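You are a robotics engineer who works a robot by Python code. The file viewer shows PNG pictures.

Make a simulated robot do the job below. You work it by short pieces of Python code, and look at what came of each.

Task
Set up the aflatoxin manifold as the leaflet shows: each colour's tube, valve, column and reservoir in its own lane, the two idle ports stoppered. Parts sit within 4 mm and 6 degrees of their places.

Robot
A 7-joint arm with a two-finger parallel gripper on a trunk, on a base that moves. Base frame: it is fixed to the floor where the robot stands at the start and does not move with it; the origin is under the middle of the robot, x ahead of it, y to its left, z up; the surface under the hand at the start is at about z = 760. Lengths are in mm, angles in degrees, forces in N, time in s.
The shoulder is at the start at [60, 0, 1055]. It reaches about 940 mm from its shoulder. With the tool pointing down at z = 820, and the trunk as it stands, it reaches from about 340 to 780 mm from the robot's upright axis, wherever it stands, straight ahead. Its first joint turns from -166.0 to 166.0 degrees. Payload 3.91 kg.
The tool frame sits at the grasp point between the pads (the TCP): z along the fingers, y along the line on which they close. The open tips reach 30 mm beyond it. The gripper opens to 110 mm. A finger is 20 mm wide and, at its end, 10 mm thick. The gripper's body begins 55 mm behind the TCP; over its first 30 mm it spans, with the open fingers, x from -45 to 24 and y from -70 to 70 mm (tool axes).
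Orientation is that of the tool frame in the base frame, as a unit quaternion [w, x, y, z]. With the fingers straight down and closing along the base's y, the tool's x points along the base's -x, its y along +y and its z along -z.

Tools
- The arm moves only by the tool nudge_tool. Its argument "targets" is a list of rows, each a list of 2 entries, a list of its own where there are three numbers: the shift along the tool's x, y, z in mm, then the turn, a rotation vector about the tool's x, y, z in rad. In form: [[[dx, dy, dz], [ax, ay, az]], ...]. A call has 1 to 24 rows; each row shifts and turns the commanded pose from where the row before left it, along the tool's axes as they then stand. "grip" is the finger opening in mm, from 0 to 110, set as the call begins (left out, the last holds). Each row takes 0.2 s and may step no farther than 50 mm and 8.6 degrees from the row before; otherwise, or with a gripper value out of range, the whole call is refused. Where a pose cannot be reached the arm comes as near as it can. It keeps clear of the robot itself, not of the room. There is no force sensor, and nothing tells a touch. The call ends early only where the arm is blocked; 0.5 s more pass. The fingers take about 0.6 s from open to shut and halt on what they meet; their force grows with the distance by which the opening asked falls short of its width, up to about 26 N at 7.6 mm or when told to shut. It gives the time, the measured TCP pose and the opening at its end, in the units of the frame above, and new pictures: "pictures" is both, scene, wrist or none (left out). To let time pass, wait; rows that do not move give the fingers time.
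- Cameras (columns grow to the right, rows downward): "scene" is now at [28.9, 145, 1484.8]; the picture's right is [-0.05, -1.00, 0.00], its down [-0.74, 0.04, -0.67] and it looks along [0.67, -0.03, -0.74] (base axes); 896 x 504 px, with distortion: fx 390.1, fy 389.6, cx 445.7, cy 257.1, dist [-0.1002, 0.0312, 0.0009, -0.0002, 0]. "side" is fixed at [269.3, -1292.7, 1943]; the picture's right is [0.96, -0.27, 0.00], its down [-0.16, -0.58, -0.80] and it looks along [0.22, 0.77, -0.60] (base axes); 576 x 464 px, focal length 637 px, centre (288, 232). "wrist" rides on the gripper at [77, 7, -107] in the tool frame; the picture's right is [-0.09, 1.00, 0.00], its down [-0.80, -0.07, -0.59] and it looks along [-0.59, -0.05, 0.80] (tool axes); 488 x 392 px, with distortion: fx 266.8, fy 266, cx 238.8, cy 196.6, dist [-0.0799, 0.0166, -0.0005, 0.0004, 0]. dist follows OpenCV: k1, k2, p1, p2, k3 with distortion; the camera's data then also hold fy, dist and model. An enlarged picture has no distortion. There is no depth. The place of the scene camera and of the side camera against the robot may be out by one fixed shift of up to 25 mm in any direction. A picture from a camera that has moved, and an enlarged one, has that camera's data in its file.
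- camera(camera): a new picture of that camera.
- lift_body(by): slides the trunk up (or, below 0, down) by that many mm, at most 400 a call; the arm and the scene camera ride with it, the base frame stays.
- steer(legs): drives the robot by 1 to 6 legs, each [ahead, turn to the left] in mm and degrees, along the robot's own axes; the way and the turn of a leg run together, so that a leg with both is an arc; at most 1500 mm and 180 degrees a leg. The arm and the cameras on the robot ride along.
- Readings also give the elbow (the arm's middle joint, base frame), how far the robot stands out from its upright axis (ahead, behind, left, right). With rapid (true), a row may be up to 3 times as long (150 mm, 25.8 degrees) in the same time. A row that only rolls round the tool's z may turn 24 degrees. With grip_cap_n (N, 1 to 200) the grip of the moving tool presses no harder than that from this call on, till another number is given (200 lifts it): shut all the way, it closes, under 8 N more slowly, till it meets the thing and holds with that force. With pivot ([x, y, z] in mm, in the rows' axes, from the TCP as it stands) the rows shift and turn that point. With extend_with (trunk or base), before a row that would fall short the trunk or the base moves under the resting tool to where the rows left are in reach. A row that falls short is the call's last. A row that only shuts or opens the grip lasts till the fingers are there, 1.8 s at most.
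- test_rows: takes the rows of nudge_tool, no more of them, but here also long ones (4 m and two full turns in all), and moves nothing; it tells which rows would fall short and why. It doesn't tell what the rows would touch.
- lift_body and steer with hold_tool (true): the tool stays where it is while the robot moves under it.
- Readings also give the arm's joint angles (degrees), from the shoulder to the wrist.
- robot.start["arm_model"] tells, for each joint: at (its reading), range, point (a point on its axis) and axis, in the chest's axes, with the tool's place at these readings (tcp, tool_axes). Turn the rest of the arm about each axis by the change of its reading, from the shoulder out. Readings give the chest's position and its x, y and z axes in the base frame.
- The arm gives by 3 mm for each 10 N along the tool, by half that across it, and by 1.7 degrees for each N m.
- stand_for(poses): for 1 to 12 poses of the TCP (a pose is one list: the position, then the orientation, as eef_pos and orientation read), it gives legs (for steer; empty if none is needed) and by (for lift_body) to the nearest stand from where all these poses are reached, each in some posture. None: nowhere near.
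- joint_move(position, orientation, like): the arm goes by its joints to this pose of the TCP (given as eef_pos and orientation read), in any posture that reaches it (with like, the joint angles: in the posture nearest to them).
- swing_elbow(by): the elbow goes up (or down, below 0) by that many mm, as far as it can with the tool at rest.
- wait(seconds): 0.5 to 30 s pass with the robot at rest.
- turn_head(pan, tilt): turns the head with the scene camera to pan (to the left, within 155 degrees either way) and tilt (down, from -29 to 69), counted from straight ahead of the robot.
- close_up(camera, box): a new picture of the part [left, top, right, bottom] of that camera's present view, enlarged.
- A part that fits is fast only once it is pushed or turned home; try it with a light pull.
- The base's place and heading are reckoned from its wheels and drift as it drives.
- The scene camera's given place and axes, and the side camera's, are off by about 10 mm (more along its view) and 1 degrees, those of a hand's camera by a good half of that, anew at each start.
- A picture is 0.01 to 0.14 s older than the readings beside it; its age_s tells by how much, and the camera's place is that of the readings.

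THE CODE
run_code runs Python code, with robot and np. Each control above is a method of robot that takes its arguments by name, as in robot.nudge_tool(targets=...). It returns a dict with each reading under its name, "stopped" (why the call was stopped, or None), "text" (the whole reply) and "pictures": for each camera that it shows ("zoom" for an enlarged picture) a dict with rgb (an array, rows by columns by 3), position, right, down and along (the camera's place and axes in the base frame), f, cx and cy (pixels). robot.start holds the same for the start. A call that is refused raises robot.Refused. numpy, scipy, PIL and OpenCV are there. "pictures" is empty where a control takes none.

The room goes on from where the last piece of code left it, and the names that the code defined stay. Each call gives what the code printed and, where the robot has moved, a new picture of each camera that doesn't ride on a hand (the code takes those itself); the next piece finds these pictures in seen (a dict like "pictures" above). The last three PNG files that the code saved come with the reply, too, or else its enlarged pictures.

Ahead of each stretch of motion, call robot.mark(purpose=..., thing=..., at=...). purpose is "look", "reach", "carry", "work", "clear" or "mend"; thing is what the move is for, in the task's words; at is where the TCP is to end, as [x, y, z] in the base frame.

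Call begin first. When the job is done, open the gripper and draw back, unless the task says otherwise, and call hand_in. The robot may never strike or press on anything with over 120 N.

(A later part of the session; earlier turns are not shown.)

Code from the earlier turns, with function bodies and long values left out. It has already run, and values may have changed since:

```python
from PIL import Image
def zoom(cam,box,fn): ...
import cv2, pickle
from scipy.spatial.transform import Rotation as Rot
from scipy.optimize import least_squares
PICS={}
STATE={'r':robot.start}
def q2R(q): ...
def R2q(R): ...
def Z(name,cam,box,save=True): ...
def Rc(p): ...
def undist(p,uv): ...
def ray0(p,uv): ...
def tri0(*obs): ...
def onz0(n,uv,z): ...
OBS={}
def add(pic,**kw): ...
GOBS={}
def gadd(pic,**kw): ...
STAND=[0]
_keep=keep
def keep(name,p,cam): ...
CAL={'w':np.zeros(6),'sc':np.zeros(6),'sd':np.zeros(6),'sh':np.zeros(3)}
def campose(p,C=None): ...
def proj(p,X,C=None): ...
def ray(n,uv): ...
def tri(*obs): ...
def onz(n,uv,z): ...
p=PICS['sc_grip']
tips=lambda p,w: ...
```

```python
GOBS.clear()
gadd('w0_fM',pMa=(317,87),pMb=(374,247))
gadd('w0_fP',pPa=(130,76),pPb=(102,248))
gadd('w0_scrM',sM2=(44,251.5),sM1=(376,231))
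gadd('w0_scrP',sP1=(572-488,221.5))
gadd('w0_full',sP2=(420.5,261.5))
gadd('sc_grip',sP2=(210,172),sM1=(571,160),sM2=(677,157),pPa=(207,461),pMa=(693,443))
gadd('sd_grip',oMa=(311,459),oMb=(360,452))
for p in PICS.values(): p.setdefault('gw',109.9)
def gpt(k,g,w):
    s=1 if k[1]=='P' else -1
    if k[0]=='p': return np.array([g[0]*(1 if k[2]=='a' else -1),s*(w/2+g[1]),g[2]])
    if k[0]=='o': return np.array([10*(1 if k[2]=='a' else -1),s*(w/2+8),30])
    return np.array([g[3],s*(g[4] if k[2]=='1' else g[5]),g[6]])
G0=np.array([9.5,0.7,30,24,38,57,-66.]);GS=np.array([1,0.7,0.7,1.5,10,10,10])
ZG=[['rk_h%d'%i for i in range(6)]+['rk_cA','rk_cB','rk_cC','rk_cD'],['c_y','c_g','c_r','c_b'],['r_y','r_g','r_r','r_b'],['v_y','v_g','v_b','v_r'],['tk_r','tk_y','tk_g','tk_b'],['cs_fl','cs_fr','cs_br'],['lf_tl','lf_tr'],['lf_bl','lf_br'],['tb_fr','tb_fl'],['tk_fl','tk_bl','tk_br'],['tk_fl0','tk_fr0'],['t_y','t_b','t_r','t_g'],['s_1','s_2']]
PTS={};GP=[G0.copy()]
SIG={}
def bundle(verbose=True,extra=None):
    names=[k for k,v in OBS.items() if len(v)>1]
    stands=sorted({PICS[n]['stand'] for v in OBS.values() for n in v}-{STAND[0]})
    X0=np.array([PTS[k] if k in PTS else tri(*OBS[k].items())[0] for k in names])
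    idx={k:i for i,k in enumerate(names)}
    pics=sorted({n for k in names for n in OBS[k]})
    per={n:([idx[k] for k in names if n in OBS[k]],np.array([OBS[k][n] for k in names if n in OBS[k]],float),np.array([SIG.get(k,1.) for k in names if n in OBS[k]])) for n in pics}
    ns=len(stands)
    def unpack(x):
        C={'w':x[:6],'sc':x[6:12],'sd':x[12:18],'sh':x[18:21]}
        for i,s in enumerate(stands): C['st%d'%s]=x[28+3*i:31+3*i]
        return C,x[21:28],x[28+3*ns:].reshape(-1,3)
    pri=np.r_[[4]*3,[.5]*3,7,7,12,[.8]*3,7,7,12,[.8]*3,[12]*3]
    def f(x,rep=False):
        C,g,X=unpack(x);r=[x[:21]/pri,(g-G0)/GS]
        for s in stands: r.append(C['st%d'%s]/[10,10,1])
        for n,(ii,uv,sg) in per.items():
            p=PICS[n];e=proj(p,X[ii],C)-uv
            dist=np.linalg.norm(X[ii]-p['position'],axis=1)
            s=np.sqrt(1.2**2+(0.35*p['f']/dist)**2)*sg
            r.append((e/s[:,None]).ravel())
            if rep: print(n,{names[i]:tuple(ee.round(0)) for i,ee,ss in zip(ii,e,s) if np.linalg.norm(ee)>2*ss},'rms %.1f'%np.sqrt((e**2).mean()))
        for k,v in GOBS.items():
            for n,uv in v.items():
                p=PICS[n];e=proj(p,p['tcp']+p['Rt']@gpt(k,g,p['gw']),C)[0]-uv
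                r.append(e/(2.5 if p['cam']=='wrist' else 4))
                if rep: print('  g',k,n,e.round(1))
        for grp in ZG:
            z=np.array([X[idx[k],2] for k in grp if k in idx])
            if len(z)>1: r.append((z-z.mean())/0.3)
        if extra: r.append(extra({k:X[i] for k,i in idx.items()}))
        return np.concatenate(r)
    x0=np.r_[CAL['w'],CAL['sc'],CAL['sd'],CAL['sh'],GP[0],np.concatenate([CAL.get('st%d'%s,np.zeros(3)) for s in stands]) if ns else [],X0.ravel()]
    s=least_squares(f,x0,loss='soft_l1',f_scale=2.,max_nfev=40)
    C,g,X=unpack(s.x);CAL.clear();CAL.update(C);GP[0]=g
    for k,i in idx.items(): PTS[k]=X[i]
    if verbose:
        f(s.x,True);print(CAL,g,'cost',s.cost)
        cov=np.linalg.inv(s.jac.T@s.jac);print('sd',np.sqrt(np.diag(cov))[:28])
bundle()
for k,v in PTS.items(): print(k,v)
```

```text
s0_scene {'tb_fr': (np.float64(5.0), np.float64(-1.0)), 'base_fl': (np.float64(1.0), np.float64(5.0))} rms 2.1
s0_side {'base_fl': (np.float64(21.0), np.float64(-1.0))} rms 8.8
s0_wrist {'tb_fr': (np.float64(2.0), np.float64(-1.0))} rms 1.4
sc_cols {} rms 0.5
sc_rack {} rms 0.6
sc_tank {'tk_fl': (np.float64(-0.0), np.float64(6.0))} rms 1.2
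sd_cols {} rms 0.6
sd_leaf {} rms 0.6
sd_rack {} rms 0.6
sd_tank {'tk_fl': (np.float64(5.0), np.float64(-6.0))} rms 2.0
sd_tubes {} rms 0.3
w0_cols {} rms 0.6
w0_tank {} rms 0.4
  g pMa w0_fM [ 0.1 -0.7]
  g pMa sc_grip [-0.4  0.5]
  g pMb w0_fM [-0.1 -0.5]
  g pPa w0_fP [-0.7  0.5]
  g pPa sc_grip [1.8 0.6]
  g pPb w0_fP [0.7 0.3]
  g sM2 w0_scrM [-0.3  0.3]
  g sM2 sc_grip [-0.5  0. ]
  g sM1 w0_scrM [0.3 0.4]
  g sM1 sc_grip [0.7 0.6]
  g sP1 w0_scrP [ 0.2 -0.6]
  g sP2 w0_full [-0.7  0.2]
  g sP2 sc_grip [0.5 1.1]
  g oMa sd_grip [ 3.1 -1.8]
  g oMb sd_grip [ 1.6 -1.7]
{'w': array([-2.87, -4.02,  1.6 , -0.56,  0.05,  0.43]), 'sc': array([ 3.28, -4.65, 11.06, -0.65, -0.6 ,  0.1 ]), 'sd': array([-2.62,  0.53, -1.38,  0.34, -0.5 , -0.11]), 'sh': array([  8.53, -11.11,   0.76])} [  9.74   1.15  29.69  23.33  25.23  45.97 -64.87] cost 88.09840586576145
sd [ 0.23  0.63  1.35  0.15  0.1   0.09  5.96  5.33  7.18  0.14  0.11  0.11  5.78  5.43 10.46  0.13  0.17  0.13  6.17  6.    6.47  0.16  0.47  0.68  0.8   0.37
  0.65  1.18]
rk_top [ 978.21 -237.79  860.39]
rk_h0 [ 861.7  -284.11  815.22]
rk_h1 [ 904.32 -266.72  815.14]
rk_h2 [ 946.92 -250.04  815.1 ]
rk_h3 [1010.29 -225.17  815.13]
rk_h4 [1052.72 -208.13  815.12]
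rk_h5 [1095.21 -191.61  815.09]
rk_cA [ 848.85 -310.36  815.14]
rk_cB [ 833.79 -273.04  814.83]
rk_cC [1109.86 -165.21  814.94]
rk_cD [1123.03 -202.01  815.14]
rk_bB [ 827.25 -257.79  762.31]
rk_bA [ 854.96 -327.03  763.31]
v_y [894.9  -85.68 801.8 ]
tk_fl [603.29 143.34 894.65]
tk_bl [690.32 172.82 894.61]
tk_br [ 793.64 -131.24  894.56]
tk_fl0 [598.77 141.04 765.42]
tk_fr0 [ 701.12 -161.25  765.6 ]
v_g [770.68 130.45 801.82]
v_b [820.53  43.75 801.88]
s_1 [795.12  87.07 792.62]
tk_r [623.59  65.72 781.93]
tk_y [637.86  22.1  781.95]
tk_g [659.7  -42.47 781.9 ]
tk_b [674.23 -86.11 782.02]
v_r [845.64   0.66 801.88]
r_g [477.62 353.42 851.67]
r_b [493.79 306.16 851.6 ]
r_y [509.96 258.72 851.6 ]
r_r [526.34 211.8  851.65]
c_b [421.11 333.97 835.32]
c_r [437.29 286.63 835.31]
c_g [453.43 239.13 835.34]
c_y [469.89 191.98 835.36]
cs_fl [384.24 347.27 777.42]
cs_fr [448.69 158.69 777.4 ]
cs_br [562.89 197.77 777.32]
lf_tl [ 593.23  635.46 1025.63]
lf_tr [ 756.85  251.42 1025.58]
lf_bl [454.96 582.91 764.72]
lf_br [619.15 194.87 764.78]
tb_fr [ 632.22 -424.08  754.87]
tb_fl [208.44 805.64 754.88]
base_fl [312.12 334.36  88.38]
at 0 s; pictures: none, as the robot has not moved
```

```python
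for k in ['base_fl']: OBS.pop(k); PTS.pop(k)
OBS['tk_fl'].pop('sd_tank')
th=np.radians(19.0);A_=np.array([np.cos(th),np.sin(th),0]);L_=np.array([-np.sin(th),np.cos(th),0])
tf=lambda X:np.array([X@A_,X@L_,X[2]])
leg=onz('sd_lid',(332,402),761);print('leg',leg,onz('sd_lid',(431,366),761))
for z in [785,790,795]:
    c=[onz('sd_lid',uv,z) for uv in [(325,363),(473,312),(160,62)]]
    print(z,c,np.linalg.norm(c[0]-c[1]),np.linalg.norm(c[2]-c[1]),(c[0]+c[2])/2,np.degrees(np.arctan2(*(c[2]-c[1])[1::-1])))
print('knob base',onz('sd_lid',(240,201),790),[onz('sd_lid',(240,171),z) for z in (810,815,820)])
print('tube stand',[onz('sd_tubes',uv,761) for uv in [(421,428),(549,330),(23,195)]])
for z in (795,800,805):
    print(z,[onz('sd_tubes',uv,z) for uv in [(493,333),(555,285),(155,66),(90,105)]],onz('sc_tank',(76,138),z),onz('sc_tank',(204,124),z),onz('sd_tubes',(216,138),z))
print('tubebase',tri(('sc_tank',(205,123)),('sd_tubes',(216,138))),tri(('sc_tank',(272,94)),('sd_tubes',(281.5,174))))
print('corner',tri(('sc_tank',(76,138)),('sd_tubes',(90,105))),tri(('sc_rack',(61,243)),('sd_tubes',(555,285))),tri(('sc_rack',(134,302)),('sd_tubes',(493,333))),tri(('sc_rack',(206,396)),('sd_tubes',(420,408))))
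for z in (860,865,870,875): print(z,onz('sd_tubes',(222,42),z))
for z in (820,840,860,880): print('carr',z,onz('s0_side',(107,230),z),onz('s0_side',(118,320),z))
for z in (200,250,300,350): print('base',z,onz('s0_side',(162,379),z),onz('s0_scene',(382,478),z))
for k in ['rk_top','c_y','c_b','r_r','r_g','v_g','v_y','lf_tr','lf_tl','tb_fr','tb_fl']: print(k,tf(PTS[k]))
```

```text
leg [857.7  259.37 761.  ] [922.17 277.35 761.  ]
785 [array([854.08, 263.67, 785.  ]), array([949.77, 288.68, 785.  ]), array([860.5 , 600.89, 785.  ])] 98.89782228169143 324.7209116102894 [857.29 432.28 785.  ] 105.95622558539118
790 [array([851.58, 256.9 , 790.  ]), array([946.85, 281.8 , 790.  ]), array([857.97, 592.67, 790.  ])] 98.47122836120579 323.3202339861355 [854.78 424.78 790.  ] 105.95622558539118
795 [array([849.09, 250.14, 795.  ]), array([943.94, 274.93, 795.  ]), array([855.45, 584.45, 795.  ])] 98.04463444072013 321.9195563619814 [852.27 417.29 795.  ] 105.95622558539118
knob base [856.96 426.81 790.  ] [array([856.7 , 427.71, 810.  ]), array([854.14, 420.07, 815.  ]), array([851.57, 412.43, 820.  ])]
tube stand [array([ 883.16, -120.72,  761.  ]), array([985.22, -63.49, 761.  ]), array([733.34, 136.3 , 761.  ])]
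795 [array([934.01, -93.19, 795.  ]), array([984.32, -64.23, 795.  ]), array([835.91, 196.26, 795.  ]), array([784.96, 168.55, 795.  ])] [836.15 196.59 795.  ] [844.96 117.73 795.  ] [847.2  116.66 795.  ]
800 [array([931.14, -98.46, 800.  ]), array([981.23, -69.62, 800.  ]), array([833.47, 189.73, 800.  ]), array([782.74, 162.14, 800.  ])] [830.4  196.11 800.  ] [839.15 117.82 800.  ] [844.71 110.48 800.  ]
805 [array([ 928.27, -103.73,  805.  ]), array([978.15, -75.02, 805.  ]), array([831.03, 183.2 , 805.  ]), array([780.52, 155.73, 805.  ])] [824.65 195.62 805.  ] [833.34 117.91 805.  ] [842.22 104.3  805.  ]
tubebase (array([847.24, 117.17, 794.25]), [0.3, 0.3]) (array([872.73,  74.04, 794.03]), [0.2, 0.2])
corner (array([801.09, 187.46, 800.43]), [20.2, 20.2]) (array([985.22, -62.99, 794.35]), [0.5, 0.5]) (array([934.31, -92.74, 794.71]), [0.1, 0.1]) (array([ 880.53, -121.95,  777.47]), [0.1, 0.1])
860 [849.81 123.62 860.  ]
865 [847.16 117.03 865.  ]
870 [844.51 110.45 870.  ]
875 [841.86 103.86 875.  ]
carr 820 [155.73 312.99 820.  ] [165.26 -83.42 820.  ]
carr 840 [157.85 284.21 840.  ] [ 167.21 -105.14  840.  ]
carr 860 [159.97 255.43 860.  ] [ 169.16 -126.87  860.  ]
carr 880 [162.09 226.66 880.  ] [ 171.11 -148.59  880.  ]
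base 200 [236.6  249.31 200.  ] [303.97 320.48 200.  ]
base 250 [237.7  204.77 250.  ] [293.98 313.04 250.  ]
base 300 [238.8  160.23 300.  ] [283.99 305.61 300.  ]
base 350 [239.9  115.69 350.  ] [274.   298.17 350.  ]
rk_top [ 847.5  -543.31  860.39]
c_y [506.79  28.54 835.36]
c_b [506.89 178.68 835.32]
r_r [566.62  28.9  851.65]
r_g [566.66 178.66 851.67]
v_g [ 771.16 -127.57  801.82]
v_y [ 818.25 -372.37  801.8 ]
lf_tr [ 797.47   -8.69 1025.58]
lf_tl [ 767.79  407.71 1025.63]
tb_fr [ 459.71 -606.81  754.87]
tb_fl [459.38 693.88 754.88]
at 0 s; pictures: none, as the robot has not moved
```

```python
def Rpsi(psi):
    c,s=np.cos(np.radians(psi)),np.sin(np.radians(psi))
    x=np.array([c,s,0]);z=np.array([0,0,-1.]);return np.c_[x,np.cross(z,x),z]
def pose(p,psi): return [float(v) for v in p]+[float(v) for v in R2q(Rpsi(psi))]
P=[pose((978,-238,860),292),pose((978,-238,1030),292),pose((853,420,825),16),pose((853,420,990),16),pose((698,6,870),199),pose((470,192,840),289),pose((421,334,840),289),pose((895,-86,810),210)]
r=robot.stand_for(poses=P);print(r['text'])
foot=onz('s0_scene',(568,383),0);print('foot',foot,tf(foot),'carr',onz('s0_scene',(382,478),885))
print('leg side',tf(onz('s0_side',(343,410),700)))
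def path(legs):
    x=np.zeros(3);out=[]
    for d,t in legs:
        for i in range(50):
            h=x[2]+np.radians(t)/100;x=x+[d/50*np.cos(h),d/50*np.sin(h),np.radians(t)/50];out.append(x)
    return np.array(out)
goal=275*A_-225*L_;print(goal)
for fr in (0.35,0.5):
    s=least_squares(lambda v:path([(v[0]*fr,v[1]),(v[0]*(1-fr),19-v[1])])[-1,:2]-goal[:2],[380,-50]).x
    legs=[(s[0]*fr,s[1]),(s[0]*(1-fr),19-s[1])];pp=path(legs)
    cl=[]
    for x in pp:
        d=foot[:2]-x[:2];c,sn=np.cos(x[2]),np.sin(x[2]);q=np.abs([d[0]*c+d[1]*sn,-d[0]*sn+d[1]*c])-[250,258]
        cl.append(np.linalg.norm(np.maximum(q,0)))
    print(legs,min(cl))
AM=robot.start['arm_model']
def fk(q):
    R=np.eye(3);t=np.zeros(3);pts=[];axs=[]
    for i in range(7):
        a=np.array(AM['axis'][i]);a=a/np.linalg.norm(a);p=np.array(AM['point'][i])
        pts.append(R@p+t);axs.append(R@a)
        Ri=Rot.from_rotvec(a*np.radians(q[i]-AM['at'][i])).as_matrix()
        t=R@(p-Ri@p)+t;R=R@Ri
    return R@np.array(AM['tcp'])+t,R@np.array(AM['tool_axes']).T,np.array(pts),np.array(axs)
for j4 in (2,10,20,30,120,140,147):
    _,_,pts,_=fk([0,0,0,j4,0,0,0]);print(j4,np.linalg.norm(pts[5]-pts[1]))
print(fk([0,0,0,90,0,90,0]))
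```

```text
legs: [[0.0, -11.3], [382.4, 0.0], [0.0, -3.7]]
by: 0.0
foot [ 654.46 -370.71    0.  ] [ 498.11 -563.58    0.  ] carr [167.09 218.62 885.  ]
leg side [ 484.39 -596.91  700.  ]
[ 333.27 -123.21    0.  ]
[(np.float64(131.86703432423582), np.float64(-52.80140825337569)), (np.float64(244.8959208878665), np.float64(71.80140825337568))] 61.116905181660805
[(np.float64(186.72556592562455), np.float64(-49.93980925303614)), (np.float64(186.72556592562455), np.float64(68.93980925303615))] 58.90595129306556
2 731.2465149039344
10 733.8496904584672
20 732.0843779065066
30 724.7566783292305
120 431.21610364165593
140 321.89795553700554
147 281.2324926519845
(array([447.75,  -0.12, 212.84]), array([[-1., -0., -0.],
       [-0.,  1.,  0.],
       [ 0.,  0., -1.]]), array([[  60.  ,   -0.1 , -159.9 ],
       [  60.01,   -0.1 ,    0.1 ],
       [  59.99,   -0.09,  114.06],
       [  97.75,   -0.14,  380.04],
       [ 209.79,   -0.11,  417.86],
       [ 447.85,   -0.15,  417.84],
       [ 447.75,   -0.12,  347.84]]), array([[ 0.,  0., -1.],
       [-0.,  1.,  0.],
       [ 0., -0.,  1.],
       [-0.,  1.,  0.],
       [ 1., -0., -0.],
       [ 0.,  1.,  0.],
       [-0.,  0., -1.]]))
at 0 s; pictures: scene, side
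```

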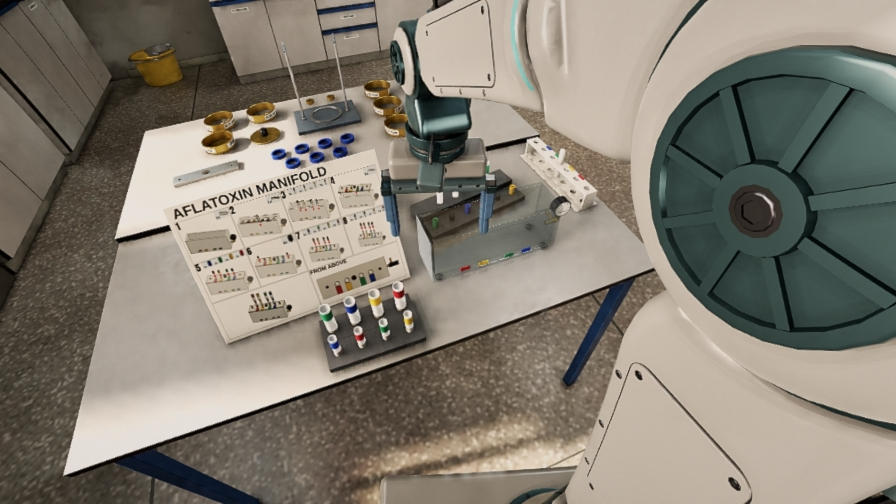

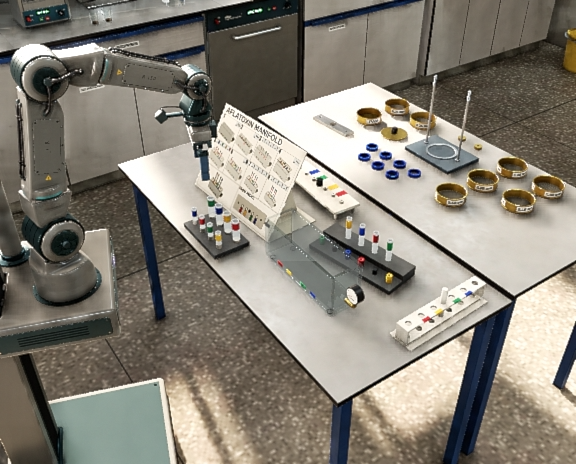

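```python
goal=272*A_-225*L_
fr=0.45
s=least_squares(lambda v:path([(v[0]*fr,v[1]),(v[0]*(1-fr),19-v[1])])[-1,:2]-goal[:2],[380,-50]).x
legs=[[float(s[0]*fr),float(s[1])],[float(s[0]*(1-fr)),float(19-s[1])]]
print(legs,goal)
robot.mark(purpose='reach',thing='tube rack',at=[978,-238,862])
r=robot.steer(legs=legs);STATE['r']=r;STAND[0]=1
print(r['text'])
```

```text
[[167.61185935908856, -51.5060813748394], [204.8589392166638, 70.5060813748394]] [ 330.43 -124.19    0.  ]
time: 5.8
eef_pos: [699.9, 133.9, 1127.5]
orientation: [-0.001, -0.17, 0.985, 0.001]
grip_width: 109.9
joint angles: [-27.2, 3.2, -9.1, 109.7, 0.5, 67.2, 17.9]
elbow: [434.9, -69.3, 1430.6]
trunk travel left (down, up): [-500.0, 110.0]
robot x, y, heading: [329.8, -130.3, 19.7]
stands out: [485.0, 253.0, 258.0, 258.0]
chest position: [331.4, -129.9, 1053.8]
chest axes: [[0.9421, 0.3354, 0.0001], [-0.3354, 0.9421, -0.0001], [-0.0001, 0.0, 1.0]]
head pan, tilt: [-2.8, 48.1]
at 6 s; pictures: scene, side
```

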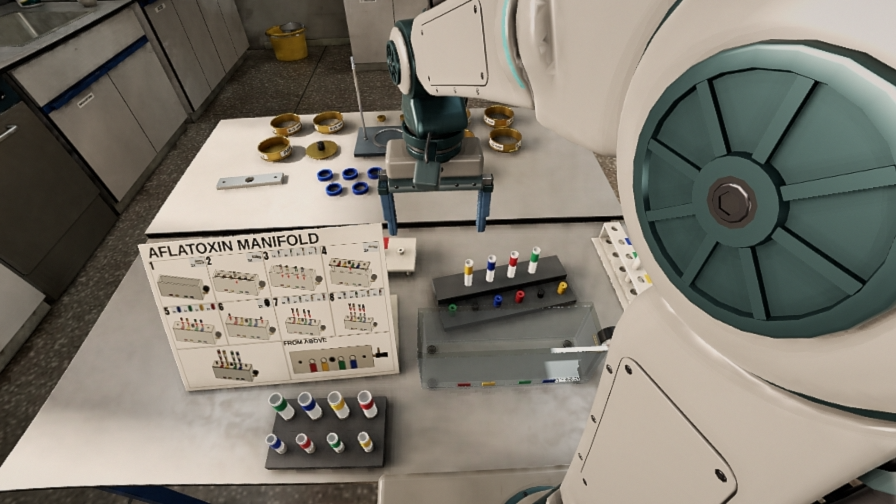

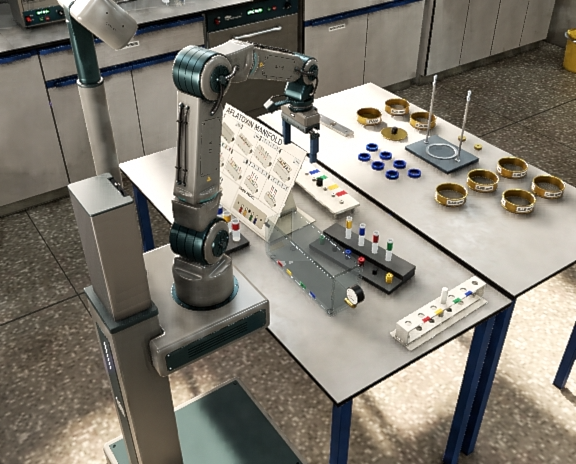

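```python
_keep2=keep
def keep(name,p,cam):
    p=_keep2(name,p,cam); p['gw']=STATE['r']['grip_width']; return p
def W(name,save=True):
    r=robot.camera(camera='wrist');p=keep(name,r['pictures']['wrist'],'wrist')
    if save: Image.fromarray(p['rgb']).resize((976,784),Image.LANCZOS).save(name+'.png')
    return p
Z('s1_tubes','scene',[425,240,585,330])
Z('s1_tank','scene',[410,290,620,400])
p=W('w1')
print(p['Rt'].T@(p['position']-p['tcp']),(p['Rt'].T@Rc(p)).round(4).tolist(), p['tcp'],STATE['r']['orientation'])
print(PICS['s1_tank']['position'])
```

```text
[  76.89    7.48 -106.26] [[-0.0891, -0.7995, -0.594], [0.996, -0.0693, -0.0561], [0.0037, -0.5967, 0.8025]] [ 699.9  133.9 1127.5] [-0.001, -0.17, 0.985, 0.001]
[ 310.6   16.8 1484.8]
at 6 s; pictures: s1_tubes.png, s1_tank.png, w1.png
```

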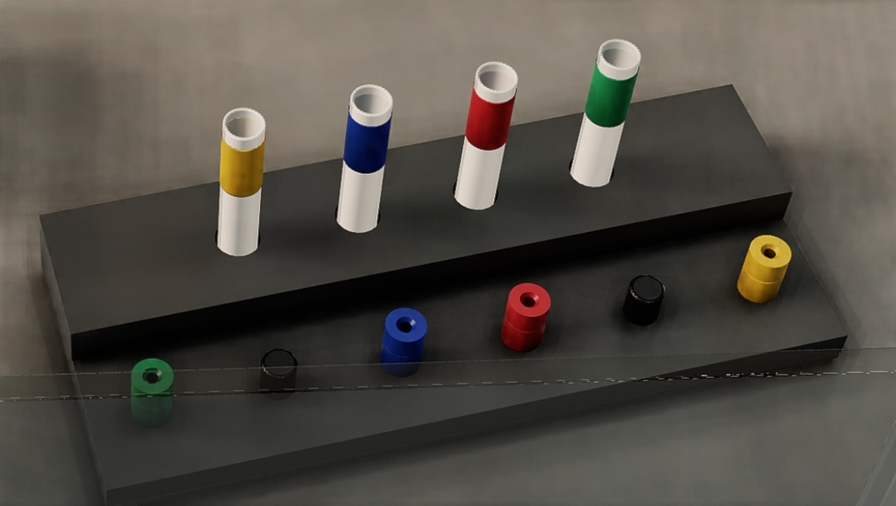

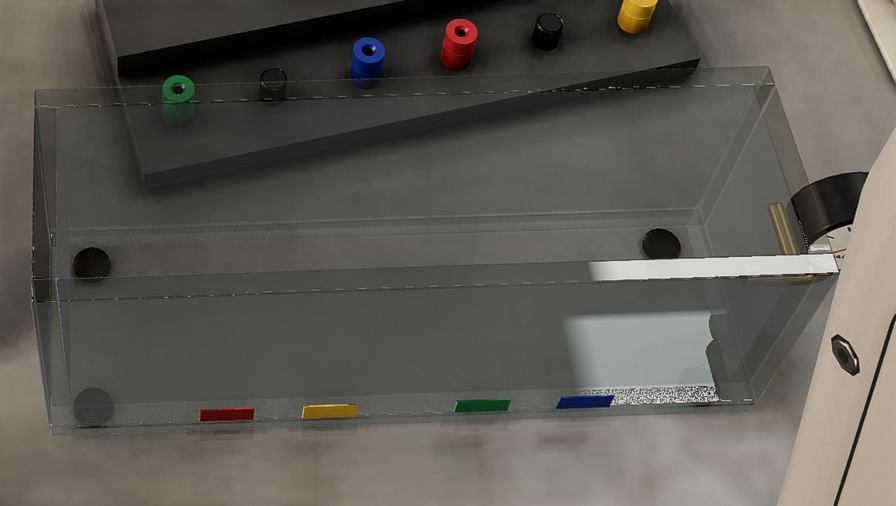

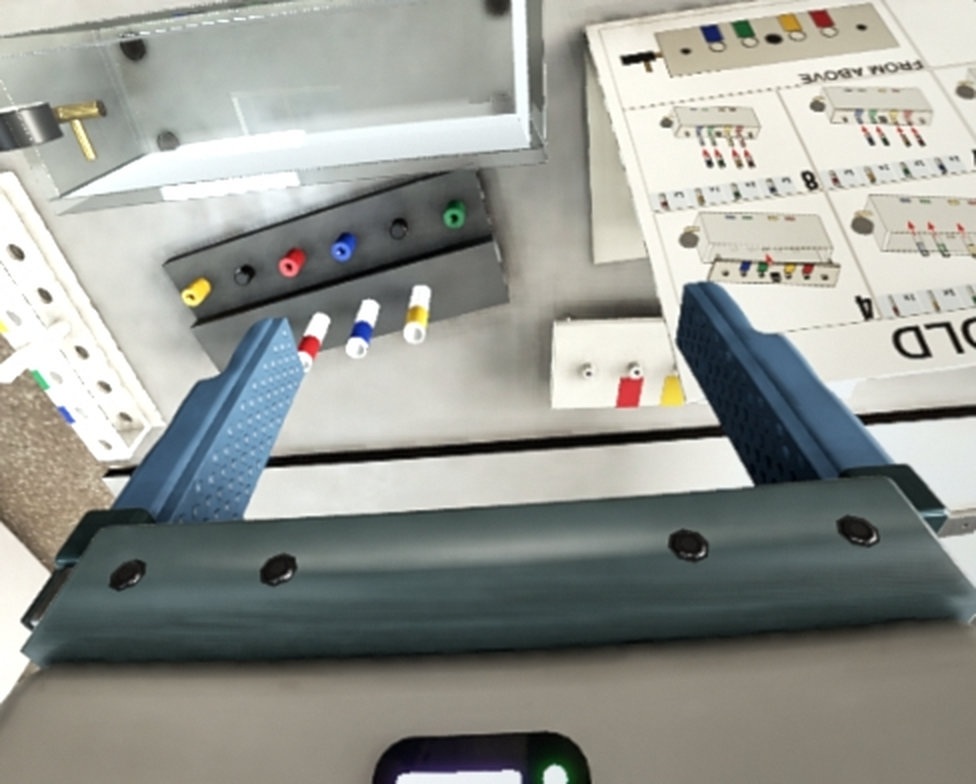

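```python
Z('w1_a','wrist',[160,60,260,180],False);Z('w1_b','wrist',[75,90,185,185],False)
Z('w1_c','wrist',[265,140,355,215],False);Z('w1_d','wrist',[200,0,310,90],False)
def hs(fn,*n): Image.fromarray(np.hstack([PICS[k]['rgb'] for k in n])).save(fn)
Image.fromarray(PICS['w1_a']['rgb']).save('a.png');Image.fromarray(PICS['w1_b']['rgb']).save('b.png');Image.fromarray(PICS['w1_c']['rgb']).save('c.png')
```

```text
at 6 s; pictures: a.png, b.png, c.png
```

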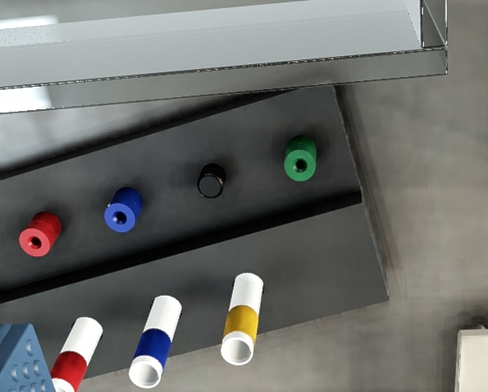

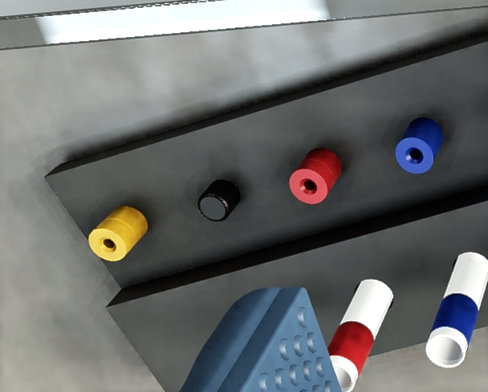

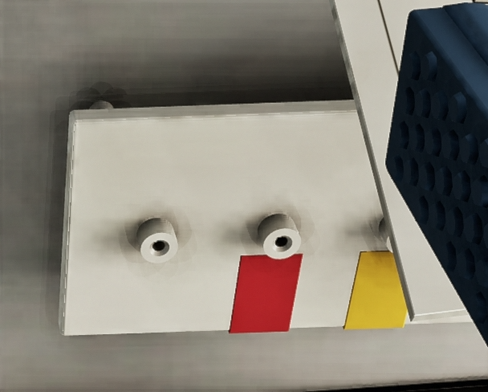

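```python
Image.fromarray(PICS['w1_d']['rgb']).save('a.png')
Z('s1_cols','scene',[250,385,405,472])
Z('s1_lid','scene',[370,205,520,290])
```

```text
at 6 s; pictures: a.png, s1_cols.png, s1_lid.png
```

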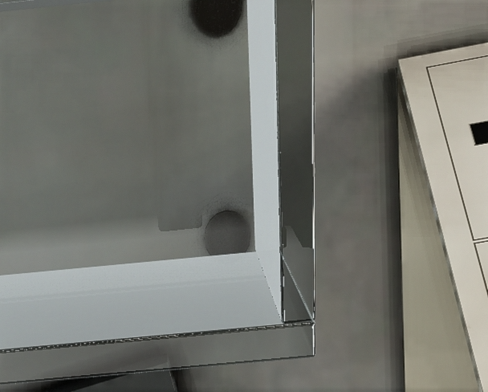

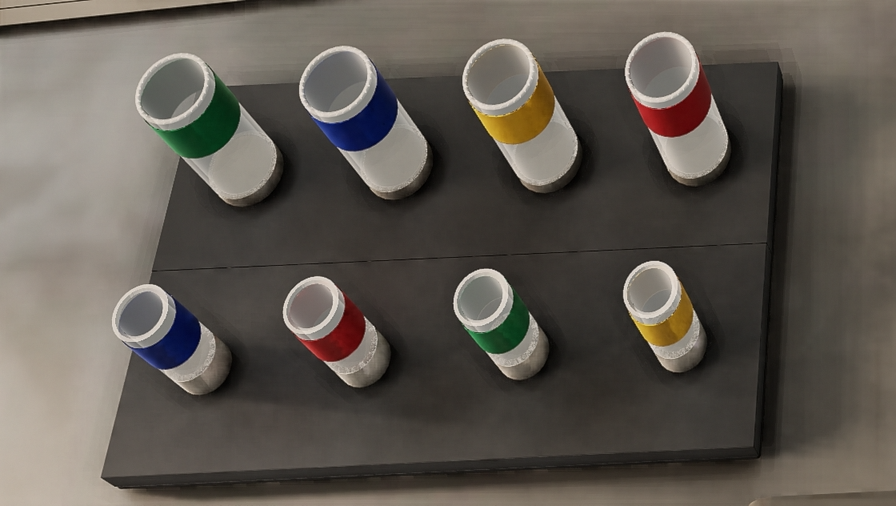

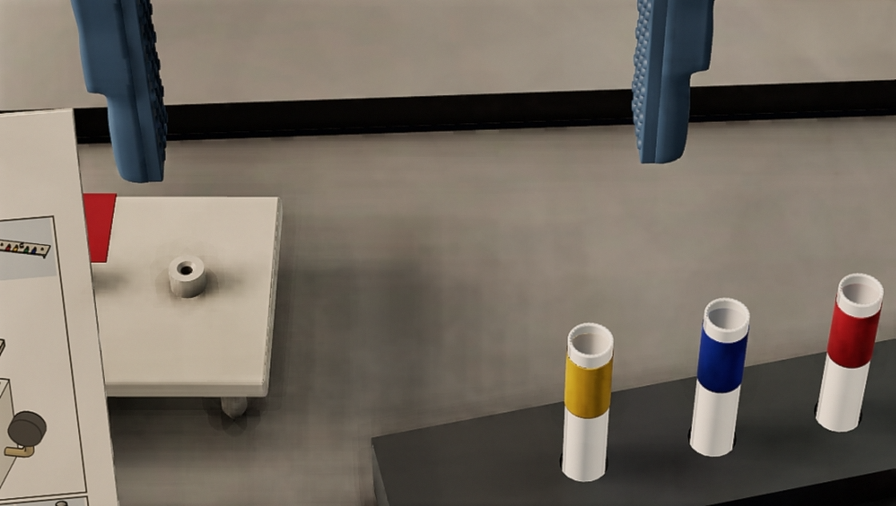

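```python
add('s1_tubes',t_y=(243.5,124),t_b=(371,100.5),t_r=(496,77.5),t_g=(619.5,55),v_g=(152,374),v_b=(406,323),v_r=(529,299),v_y=(770,251),s_1=(279,363),s_2=(647,289.5),ts_br=(732,84),ts_mr=(791.5,192),ts_bl=(40,214),ts_ml=(72,333),ts_fr=(847,335))
add('sd_tubes',ts_br=(555,285),ts_mr=(493,333),ts_bl=(155,66),ts_ml=(90,105),ts_fr=(420,408))
add('sc_rack',ts_br=(61,243),ts_mr=(134,302),ts_fr=(206,396))
add('sc_tank',ts_bl=(76,138))
add('s1_tank',tk_bl=(35,89),tk_br=(769,66),tk_fl=(32,302),tk_r=(227,414.5),tk_y=(329.5,411.5),tk_g=(482.5,405.5),tk_b=(585,402),tk_fl0=(52,435),tk_ibl=(56,107),tk_ifl=(56,278))
add('w1_a',v_g=(300,166),s_1=(210,185.5),v_b=(120,217.5),v_r=(35.5,241.5),t_y=(237,350),t_b=(145,372.5),tk_bl=(447,74),tk_ibl=(423,48),ts_bl=(388,300),ts_ml=(362,203))
add('w1_b',v_y=(107,244),s_2=(214,207),v_r=(309,186.5),v_b=(415,156),ts_fr=(45,176),ts_mr=(106,306))
add('w1_d',tk_bl=(314,356),tk_ibl=(283,322),lf_br=(398,59))
add('w1_c',L_e=(158.5,247),L_r=(282,243),L_c2=(65,335),L_c1=(76,119))
add('sd_lid',L_e=(367,292),L_r=(319,254),L_c2=(473,312),L_c1=(325,363))
add('s1_lid',L_e=(186,269),L_c2=(278,197),L_c1=(262,386),t_y=(590.5,341),t_b=(727,315),t_r=(861,290))
add('s1_cols',r_g=(173,89),r_b=(337,81.5),r_y=(500,74),r_r=(662,66.5),c_b=(141,312),c_r=(312.5,304.5),c_g=(482.5,296.5),c_y=(651,289),cs_fl=(101,478),cs_fr=(754,446),cs_br=(779,62))
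for k in ['L_c1','L_c2','tb_fr','tb_fl','tk_fl0','tk_fr0','lf_tl','lf_bl']: SIG[k]=2.5
ZG+= [['ts_br','ts_mr','ts_bl','ts_ml'],['L_e','L_r'],['L_c1','L_c2'],['tk_bl','tk_ibl']]
# the camera's given place gives the tool pose with less noise than the TCP reading
SAMP=[]
def sample(p):
    SAMP.append((p['Rt'].T@(p['position']-p['tcp']),Rot.from_matrix(p['Rt'].T@Rc(p))))
sample(PICS['s0_wrist']);sample(PICS['w1'])
def mount():
    return np.mean([s[0] for s in SAMP],0),Rot.concatenate([s[1] for s in SAMP]).mean().as_matrix()
def toolpose(p):
    t,R=mount();Rt=Rc(p)@R.T;return np.array(p['position'])-Rt@t,Rt
print(mount())
bundle()
for k,v in PTS.items(): print(k,v)
```

```text
(array([  76.14,    7.44, -106.83]), array([[-0.09, -0.8 , -0.59],
       [ 1.  , -0.07, -0.05],
       [ 0.  , -0.6 ,  0.8 ]]))
s0_scene {} rms 1.6
s0_side {} rms 0.7
s0_wrist {} rms 1.8
s1_cols {} rms 0.4
s1_lid {} rms 0.5
s1_tank {'tk_fl': (np.float64(-1.0), np.float64(-12.0))} rms 2.9
s1_tubes {} rms 0.5
sc_cols {} rms 0.5
sc_rack {} rms 0.6
sc_tank {'tk_fl': (np.float64(1.0), np.float64(6.0)), 'tk_bl': (np.float64(-1.0), np.float64(-4.0))} rms 1.5
sd_cols {} rms 0.4
sd_leaf {} rms 0.9
sd_lid {} rms 0.9
sd_rack {} rms 0.6
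sd_tank {} rms 0.9
sd_tubes {} rms 0.6
w0_cols {} rms 0.7
w0_tank {} rms 0.7
w1_a {} rms 0.4
w1_b {} rms 0.4
w1_c {} rms 0.6
w1_d {} rms 0.6
  g pMa w0_fM [ 0.1 -1.4]
  g pMa sc_grip [-0.1  0.1]
  g pMb w0_fM [ 0.  -1.1]
  g pPa w0_fP [-0.2  1.1]
  g pPa sc_grip [1.8 0.1]
  g pPb w0_fP [0.7 0.9]
  g sM2 w0_scrM [-0.4 -0.4]
  g sM2 sc_grip [-0.2 -0.6]
  g sM1 w0_scrM [0.3 0.1]
  g sM1 sc_grip [1. 0.]
  g sP1 w0_scrP [0.2 0.1]
  g sP2 w0_full [-0.8  0.4]
  g sP2 sc_grip [0.7 0.4]
  g oMa sd_grip [ 2.4 -0.7]
  g oMb sd_grip [ 0.9 -0.5]
{'w': array([-1.99, -3.11,  3.04, -0.7 , -0.16,  0.68]), 'sc': array([ 1.78, -0.84,  9.44, -0.52, -0.35,  0.38]), 'sd': array([-8.48, -0.96, -4.35,  0.27, -0.47, -0.15]), 'sh': array([14.47, -9.88, -0.06]), 'st0': array([-0.91, -3.19,  0.38])} [  9.73   1.02  29.8   23.51  25.16  45.83 -64.5 ] cost 61.57892404315529
sd [0.68 1.49 1.08 0.09 0.1  0.1  1.58 3.86 4.53 0.07 0.11 0.1  4.23 5.09 9.8  0.12 0.14 0.11 0.93 1.21 5.94 0.16 0.44 0.66 0.78 0.36 0.63 1.11]
rk_top [ 979.   -237.41  860.91]
rk_h0 [ 862.51 -283.66  815.71]
rk_h1 [ 905.14 -266.32  815.64]
rk_h2 [ 947.76 -249.66  815.62]
rk_h3 [1011.16 -224.84  815.65]
rk_h4 [1053.62 -207.82  815.65]
rk_h5 [1096.13 -191.32  815.62]
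rk_cA [ 849.67 -309.89  815.63]
rk_cB [ 834.58 -272.6   815.32]
rk_cC [1110.79 -164.94  815.48]
rk_cD [1123.99 -201.71  815.68]
rk_bB [ 828.17 -257.37  762.65]
rk_bA [ 855.94 -326.58  763.65]
v_y [895.53 -85.66 802.28]
tk_fl [603.54 142.99 894.56]
tk_bl [692.86 172.99 894.46]
tk_br [ 794.68 -130.06  894.45]
tk_fl0 [599.27 140.61 765.74]
tk_fr0 [ 702.   -160.85  765.77]
v_g [771.56 130.69 802.25]
v_b [821.26  44.13 802.31]
s_1 [796.02  87.25 793.13]
tk_r [624.04  65.69 782.29]
tk_y [638.32  22.26 782.31]
tk_g [660.27 -42.28 782.26]
tk_b [674.72 -85.77 782.36]
v_r [845.99   1.01 802.29]
r_g [477.93 352.95 852.  ]
r_b [494.26 305.76 851.91]
r_y [510.57 258.47 851.91]
r_r [526.98 211.53 851.95]
c_b [421.54 333.36 835.72]
c_r [437.78 286.05 835.69]
c_g [454.03 238.77 835.71]
c_y [470.34 191.77 835.73]
cs_fl [384.86 346.7  777.78]
cs_fr [449.78 158.58 777.7 ]
cs_br [563.41 197.49 777.66]
lf_tl [ 593.67  635.17 1025.18]
lf_tr [ 757.51  252.08 1025.17]
lf_bl [454.92 579.31 767.29]
lf_br [618.04 193.4  767.31]
tb_fr [ 633.55 -422.07  754.74]
tb_fl [209.74 803.9  754.75]
s_2 [870.63 -42.39 793.16]
t_y [847.89 117.28 865.3 ]
t_b [872.75  73.99 865.32]
t_r [897.82  30.76 865.27]
t_g [922.73 -12.59 865.28]
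ts_br [986.08 -62.77 795.37]
ts_mr [934.46 -92.39 795.36]
ts_bl [837.2  196.57 795.4 ]
ts_ml [785.48 167.17 795.47]
ts_fr [ 881.71 -121.73  778.05]
tk_ibl [686.62 161.35 894.53]
L_e [886.71 289.26 809.38]
L_r [874.02 333.59 809.37]
L_c2 [943.56 272.17 798.31]
L_c1 [847.47 244.39 798.33]
at 6 s; pictures: none, as the robot has not moved
```

```python
OBS['tk_fl']={'s1_tank':(32,302),'sc_tank':(166,304)}
OBS['tk_bl'].pop('sc_tank')
for n,p in PICS.items():
    w=PICS['s0_wrist'] if p['stand']==0 else PICS['w1']
    p['wp']={k:w[k] for k in ('position','right','down','along')}
WP=[PICS['w1']['wp']]
def keep(name,p,cam):
    p=_keep2(name,p,cam); p['gw']=STATE['r']['grip_width']; p['wp']=WP[0]; return p
def standX(p,X,C):
    key='st%d'%p['stand']
    if key in C:
        s=C[key];Rz=Rot.from_euler('z',s[2],degrees=True).as_matrix();c=np.array([*p['chest'][:2],0])
        return Rz@(X-c)+c+[s[0],s[1],0]
    return X
def bundle(verbose=True,extra=None,fix=False):
    names=[k for k,v in OBS.items() if len(v)>1]
    stands=sorted({PICS[n]['stand'] for v in OBS.values() for n in v}-{STAND[0]})
    X0=np.array([PTS[k] if k in PTS else tri(*OBS[k].items())[0] for k in names])
    idx={k:i for i,k in enumerate(names)}
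    pics=sorted({n for k in names for n in OBS[k]})
    per={n:([idx[k] for k in names if n in OBS[k]],np.array([OBS[k][n] for k in names if n in OBS[k]],float),np.array([SIG.get(k,1.) for k in names if n in OBS[k]])) for n in pics}
    TP={n:toolpose(PICS[n]['wp']) for v in GOBS.values() for n in v}
    ns=len(stands)
    def unpack(x):
        C={'w':x[:6],'sc':x[6:12],'sd':x[12:18],'sh':x[18:21]}
        for i,s in enumerate(stands): C['st%d'%s]=x[28+3*i:31+3*i]
        return C,x[21:28],x[28+3*ns:].reshape(-1,3)
    pri=np.r_[[4]*3,[.5]*3,7,7,12,[.8]*3,7,7,12,[.8]*3,[12]*3]
    def f(x,rep=False):
        C,g,X=unpack(x);r=[x[:21]/pri,(g-G0)/GS]
        for s in stands: r.append(C['st%d'%s]/[10,10,1])
        for n,(ii,uv,sg) in per.items():
            p=PICS[n];e=proj(p,X[ii],C)-uv
            dist=np.linalg.norm(X[ii]-p['position'],axis=1)
            s=np.sqrt(0.8**2+(0.15*p['f']/dist)**2)*sg
            r.append((e/s[:,None]).ravel())
            if rep: print(n,{names[i]:ee.round(0).tolist() for i,ee,ss in zip(ii,e,s) if np.linalg.norm(ee)>2.5*ss},'%.1f'%np.sqrt((e**2).mean()),end='; ')
        for k,v in GOBS.items():
            for n,uv in v.items():
                p=PICS[n];t,R=TP[n];e=proj(p,standX(p,t+R@gpt(k,g,p['gw']),C),C)[0]-uv
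                r.append(e/(2 if p['cam']=='wrist' else 3))
                if rep and np.linalg.norm(e)>2.5: print('  g',k,n,e.round(1))
        for grp in ZG:
            z=np.array([X[idx[k],2] for k in grp if k in idx])
            if len(z)>1: r.append((z-z.mean())/0.2)
        if extra: r.append(extra({k:X[i] for k,i in idx.items()}))
        return np.concatenate(r)
    x0=np.r_[CAL['w'],CAL['sc'],CAL['sd'],CAL['sh'],GP[0],np.concatenate([CAL.get('st%d'%s,np.zeros(3)) for s in stands]) if ns else [],X0.ravel()]
    s=least_squares(f,x0,loss='soft_l1',f_scale=1.5,max_nfev=25)
    C,g,X=unpack(s.x);CAL.clear();CAL.update(C);GP[0]=g
    for k,i in idx.items(): PTS[k]=X[i]
    if verbose:
        f(s.x,True);print('\n',CAL,g,'cost',s.cost)
        cov=np.linalg.inv(s.jac.T@s.jac);print('sd',np.sqrt(np.diag(cov))[:6])
bundle()
for k in ['rk_top','rk_h0','rk_h5','tk_fl','tk_bl','tk_br','tk_ibl','tk_r','tk_b','v_g','t_y','c_y','L_e']: print(k,PTS[k])

CMD={}
CMD['p'],CMD['R']=toolpose(WP[0])
def psi_of(R): return np.degrees(np.arctan2(R[1,0],R[0,0]))%360
def tilt_of(R): return np.degrees(R[:2,2])
def rows_from(poses):
    p,R=CMD['p'].copy(),CMD['R'].copy();rows=[]
    for P,Rn in poses:
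        rows.append([(R.T@(P-p)).tolist(),Rot.from_matrix(R.T@Rn).as_rotvec().tolist()]);p,R=np.array(P,float),Rn
    return rows
LOG=[]
def after(r,quiet=False):
    STATE['r']=r
    w=robot.camera(camera='wrist')['pictures']['wrist']
    WP[0]={k:w[k] for k in ('position','right','down','along')}
    p=keep('wlast',w,'wrist');sample(p)
    t,R=toolpose(p);NOW['p'],NOW['R']=t,R
    LOG.append((CMD['p'].copy(),CMD['R'].copy(),WP[0],r['eef_pos'],r['joint angles']))
    if not quiet: print('t=%.1f'%r['time'],'stopped',r['stopped'],'tool',t,'psi %.2f'%psi_of(R),'tilt',tilt_of(R),'-cmd',t-CMD['p'],'read',r['eef_pos'],'grip',r['grip_width'],'q',r['joint angles'])
    return r
NOW={'p':CMD['p'].copy(),'R':CMD['R'].copy()}
def run(poses,quiet=False,**kw):
    r=robot.nudge_tool(targets=rows_from(poses),**kw)
    CMD['p'],CMD['R']=np.array(poses[-1][0],float),poses[-1][1]
    if r['stopped']: print(r['text'])
    return after(r,quiet)
def spline(wps,rad=60,vmax=42,wmax=8.3,v0=14,v1=8,acc=16):
    """wps: list of (pos,psi) after the present commanded pose; corners are rounded; returns poses, one for each row"""
    ps0=psi_of(CMD['R']);ps0+=360*round((wps[0][1]-ps0)/360)
    Q=[np.r_[CMD['p'],ps0]]+[np.r_[np.array(p,float),a] for p,a in wps]
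    rads=rad if hasattr(rad,'__len__') else [rad]*len(Q)
    pts=[Q[0]]
    for i in range(1,len(Q)-1):
        a,b,c=Q[i-1],Q[i],Q[i+1];la=max(np.linalg.norm((b-a)[:3]),1e-6);lc=max(np.linalg.norm((c-b)[:3]),1e-6)
        ra=min(rads[i-1],la*(1 if i==1 else .5));rc=min(rads[i-1],lc*(1 if i==len(Q)-2 else .5))
        s=b+(a-b)*ra/la;e=b+(c-b)*rc/lc
        pts+=[(1-t)**2*s+2*t*(1-t)*b+t*t*e for t in np.linspace(0,1,25)]
    pts.append(Q[-1]);pts=np.array(pts);d=np.diff(pts,axis=0)
    S=np.r_[0,np.cumsum(np.maximum(np.linalg.norm(d[:,:3],axis=1),np.abs(d[:,3])*vmax/wmax)+1e-9)]
    for n in range(1,200):
        v=np.minimum(vmax,np.minimum(v0+acc*np.arange(n),v1+acc*np.arange(n)[::-1]*0.8))
        if v.sum()>=S[-1]: break
    s=np.cumsum(v)*S[-1]/v.sum()
    out=np.array([np.interp(s,S,pts[:,j]) for j in range(4)]).T
    E=Rpsi(ps0).T@CMD['R'];ev=Rot.from_matrix(E).as_rotvec()
    return [(o[:3],Rpsi(o[3])@Rot.from_rotvec(ev*(1-si/S[-1])).as_matrix()) for o,si in zip(out,s)]
def test(poses): print(len(poses),robot.test_rows(targets=rows_from(poses))['text'])
rk=np.mean([PTS['rk_h%d'%i] for i in range(6)],0);d=PTS['rk_h5']-PTS['rk_h0'];rka=np.degrees(np.arctan2(d[1],d[0]));print(rk,rka)
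print(CMD['p'],psi_of(CMD['R']),tilt_of(CMD['R']))
ps=spline([((rk[0],rk[1],1040),rka+270),((rk[0],rk[1],945),rka+270)],rad=80);test(ps)
```

```text
s0_scene {'tb_fr': [5.0, -1.0]} 1.8; s0_side {} 0.5; s0_wrist {} 1.5; s1_cols {} 0.4; s1_lid {} 0.6; s1_tank {} 0.7; s1_tubes {} 0.4; sc_cols {} 0.6; sc_rack {'rk_cB': [1.0, -2.0]} 0.6; sc_tank {} 0.7; sd_cols {} 0.4; sd_leaf {} 0.9; sd_lid {} 0.9; sd_rack {} 0.6; sd_tank {'tk_bl': [2.0, 1.0]} 0.9; sd_tubes {} 0.6; w0_cols {'cs_fr': [1.0, 3.0]} 0.7; w0_tank {} 0.7; w1_a {} 0.4; w1_b {} 0.4; w1_c {} 0.5; w1_d {} 0.4;   g oMa sd_grip [ 3.1 -0.6]

 {'w': array([-2.71, -3.73,  2.48, -0.71,  0.09,  0.45]), 'sc': array([ 4.38, -0.27,  9.21, -0.51, -0.6 ,  0.17]), 'sd': array([-3.4 , -1.37, -3.98,  0.26, -0.65, -0.36]), 'sh': array([14.35, -9.96, -0.04]), 'st0': array([-0.79, -5.04,  0.39])} [  9.71   0.84  29.79  23.24  25.2   45.9  -63.99] cost 81.6878415615229
sd [0.18 0.44 1.17 0.07 0.08 0.08]
rk_top [ 979.91 -235.57  861.26]
rk_h0 [ 863.66 -282.47  816.08]
rk_h5 [1096.9  -188.86  816.  ]
tk_fl [598.38 140.56 895.1 ]
tk_bl [691.96 172.77 895.11]
tk_br [ 794.9  -129.39  895.02]
tk_ibl [685.58 161.04 895.17]
tk_r [623.54  65.22 782.75]
tk_b [674.94 -85.79 782.82]
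v_g [770.7  131.05 802.65]
t_y [846.95 118.   865.74]
c_y [469.23 190.29 836.11]
L_e [885.08 290.27 809.64]
[ 980.34 -235.43  816.02] 21.865790246885364
[ 699.31  133.49 1126.98] 199.55664056562685 [-0.07  0.01]
16 every row is in reach
at 6 s; pictures: scene, side
```

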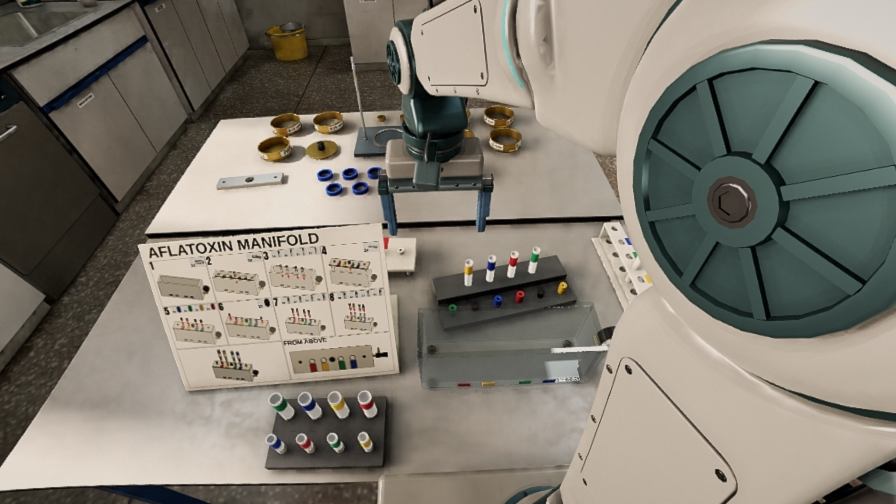

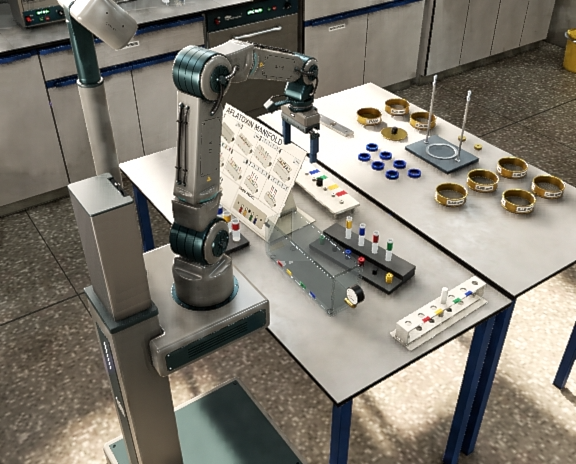

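```python
robot.mark(purpose='reach',thing='tube rack',at=[float(rk[0]),float(rk[1]),862])
run(ps,grip=44)
W('w2');
```

```text
t=9.5 stopped None tool [ 981.93 -236.72  945.83] psi 291.98 tilt [-0.11 -0.08] -cmd [ 1.59 -1.29  0.83] read [981.7, -235.5, 944.7] grip 44.0 q [25.3, 43.9, -10.2, 78.5, 8.2, 58.3, -129.4]
at 9 s; pictures: scene, side, w2.png
```

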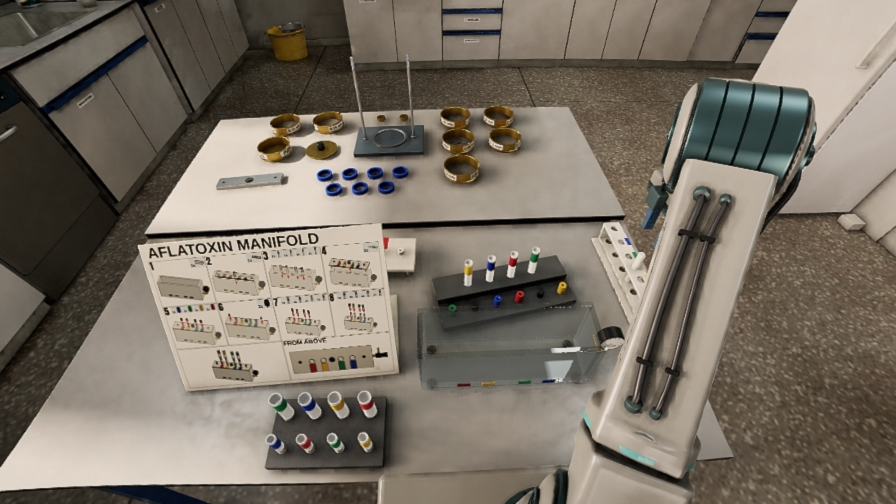

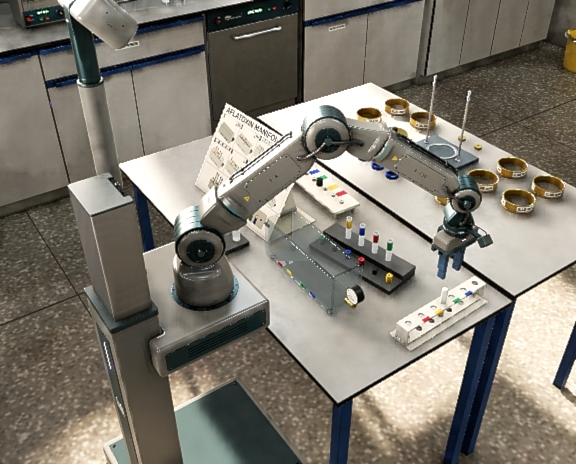

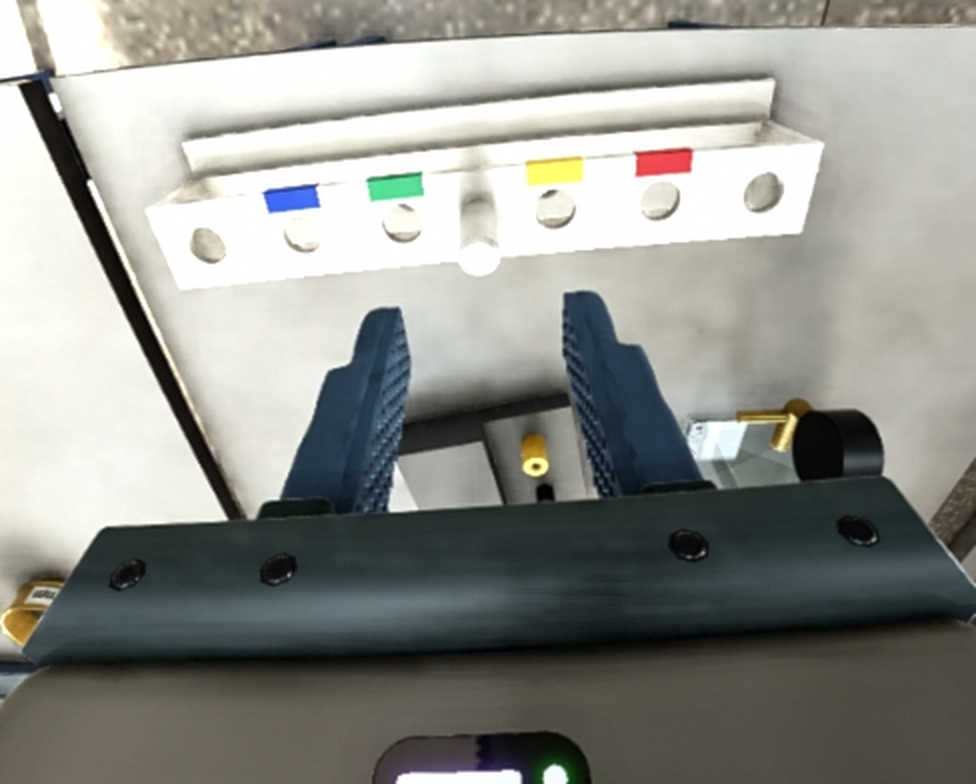

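```python
def mark_img(n,pts,fn=None,scale=1):
    im=PICS[n]['rgb'].copy()
    if scale!=1: im=cv2.resize(im,None,fx=scale,fy=scale,interpolation=cv2.INTER_CUBIC)
    for uv in proj(PICS[n],pts):
        if np.all(np.abs(uv)<3000):
            u=(uv+.5)*scale-.5
            cv2.drawMarker(im,(int(round(u[0])),int(round(u[1]))),(255,0,255),cv2.MARKER_CROSS,9,1)
    if fn: Image.fromarray(im).save(fn)
    return im
Z('w2_a','wrist',[65,50,215,170]);Z('w2_b','wrist',[190,60,305,152]);Z('w2_c','wrist',[290,25,425,135])
for n in ['w2_a','w2_b','w2_c']:
    print(n,{k:proj(PICS[n],PTS[k])[0].round(1).tolist() for k in PTS if k.startswith('rk') and 0<proj(PICS[n],PTS[k])[0,0]<488})
```

```text
w2_a {'rk_h3': [450.6, 215.6], 'rk_h4': [296.2, 230.8], 'rk_h5': [144.7, 244.1], 'rk_cC': [96.5, 309.8], 'rk_cD': [40.3, 183.4]}
w2_b {'rk_top': [223.9, 300.3], 'rk_h2': [376.8, 200.3], 'rk_h3': [59.9, 229.1]}
w2_c {'rk_h0': [322.2, 263.3], 'rk_h1': [145.4, 281.7], 'rk_cA': [429.7, 174.5], 'rk_cB': [383.4, 331.0], 'rk_bB': [291.3, 321.9], 'rk_bA': [349.8, 66.8]}
at 9 s; pictures: w2_a.png, w2_b.png, w2_c.png
```

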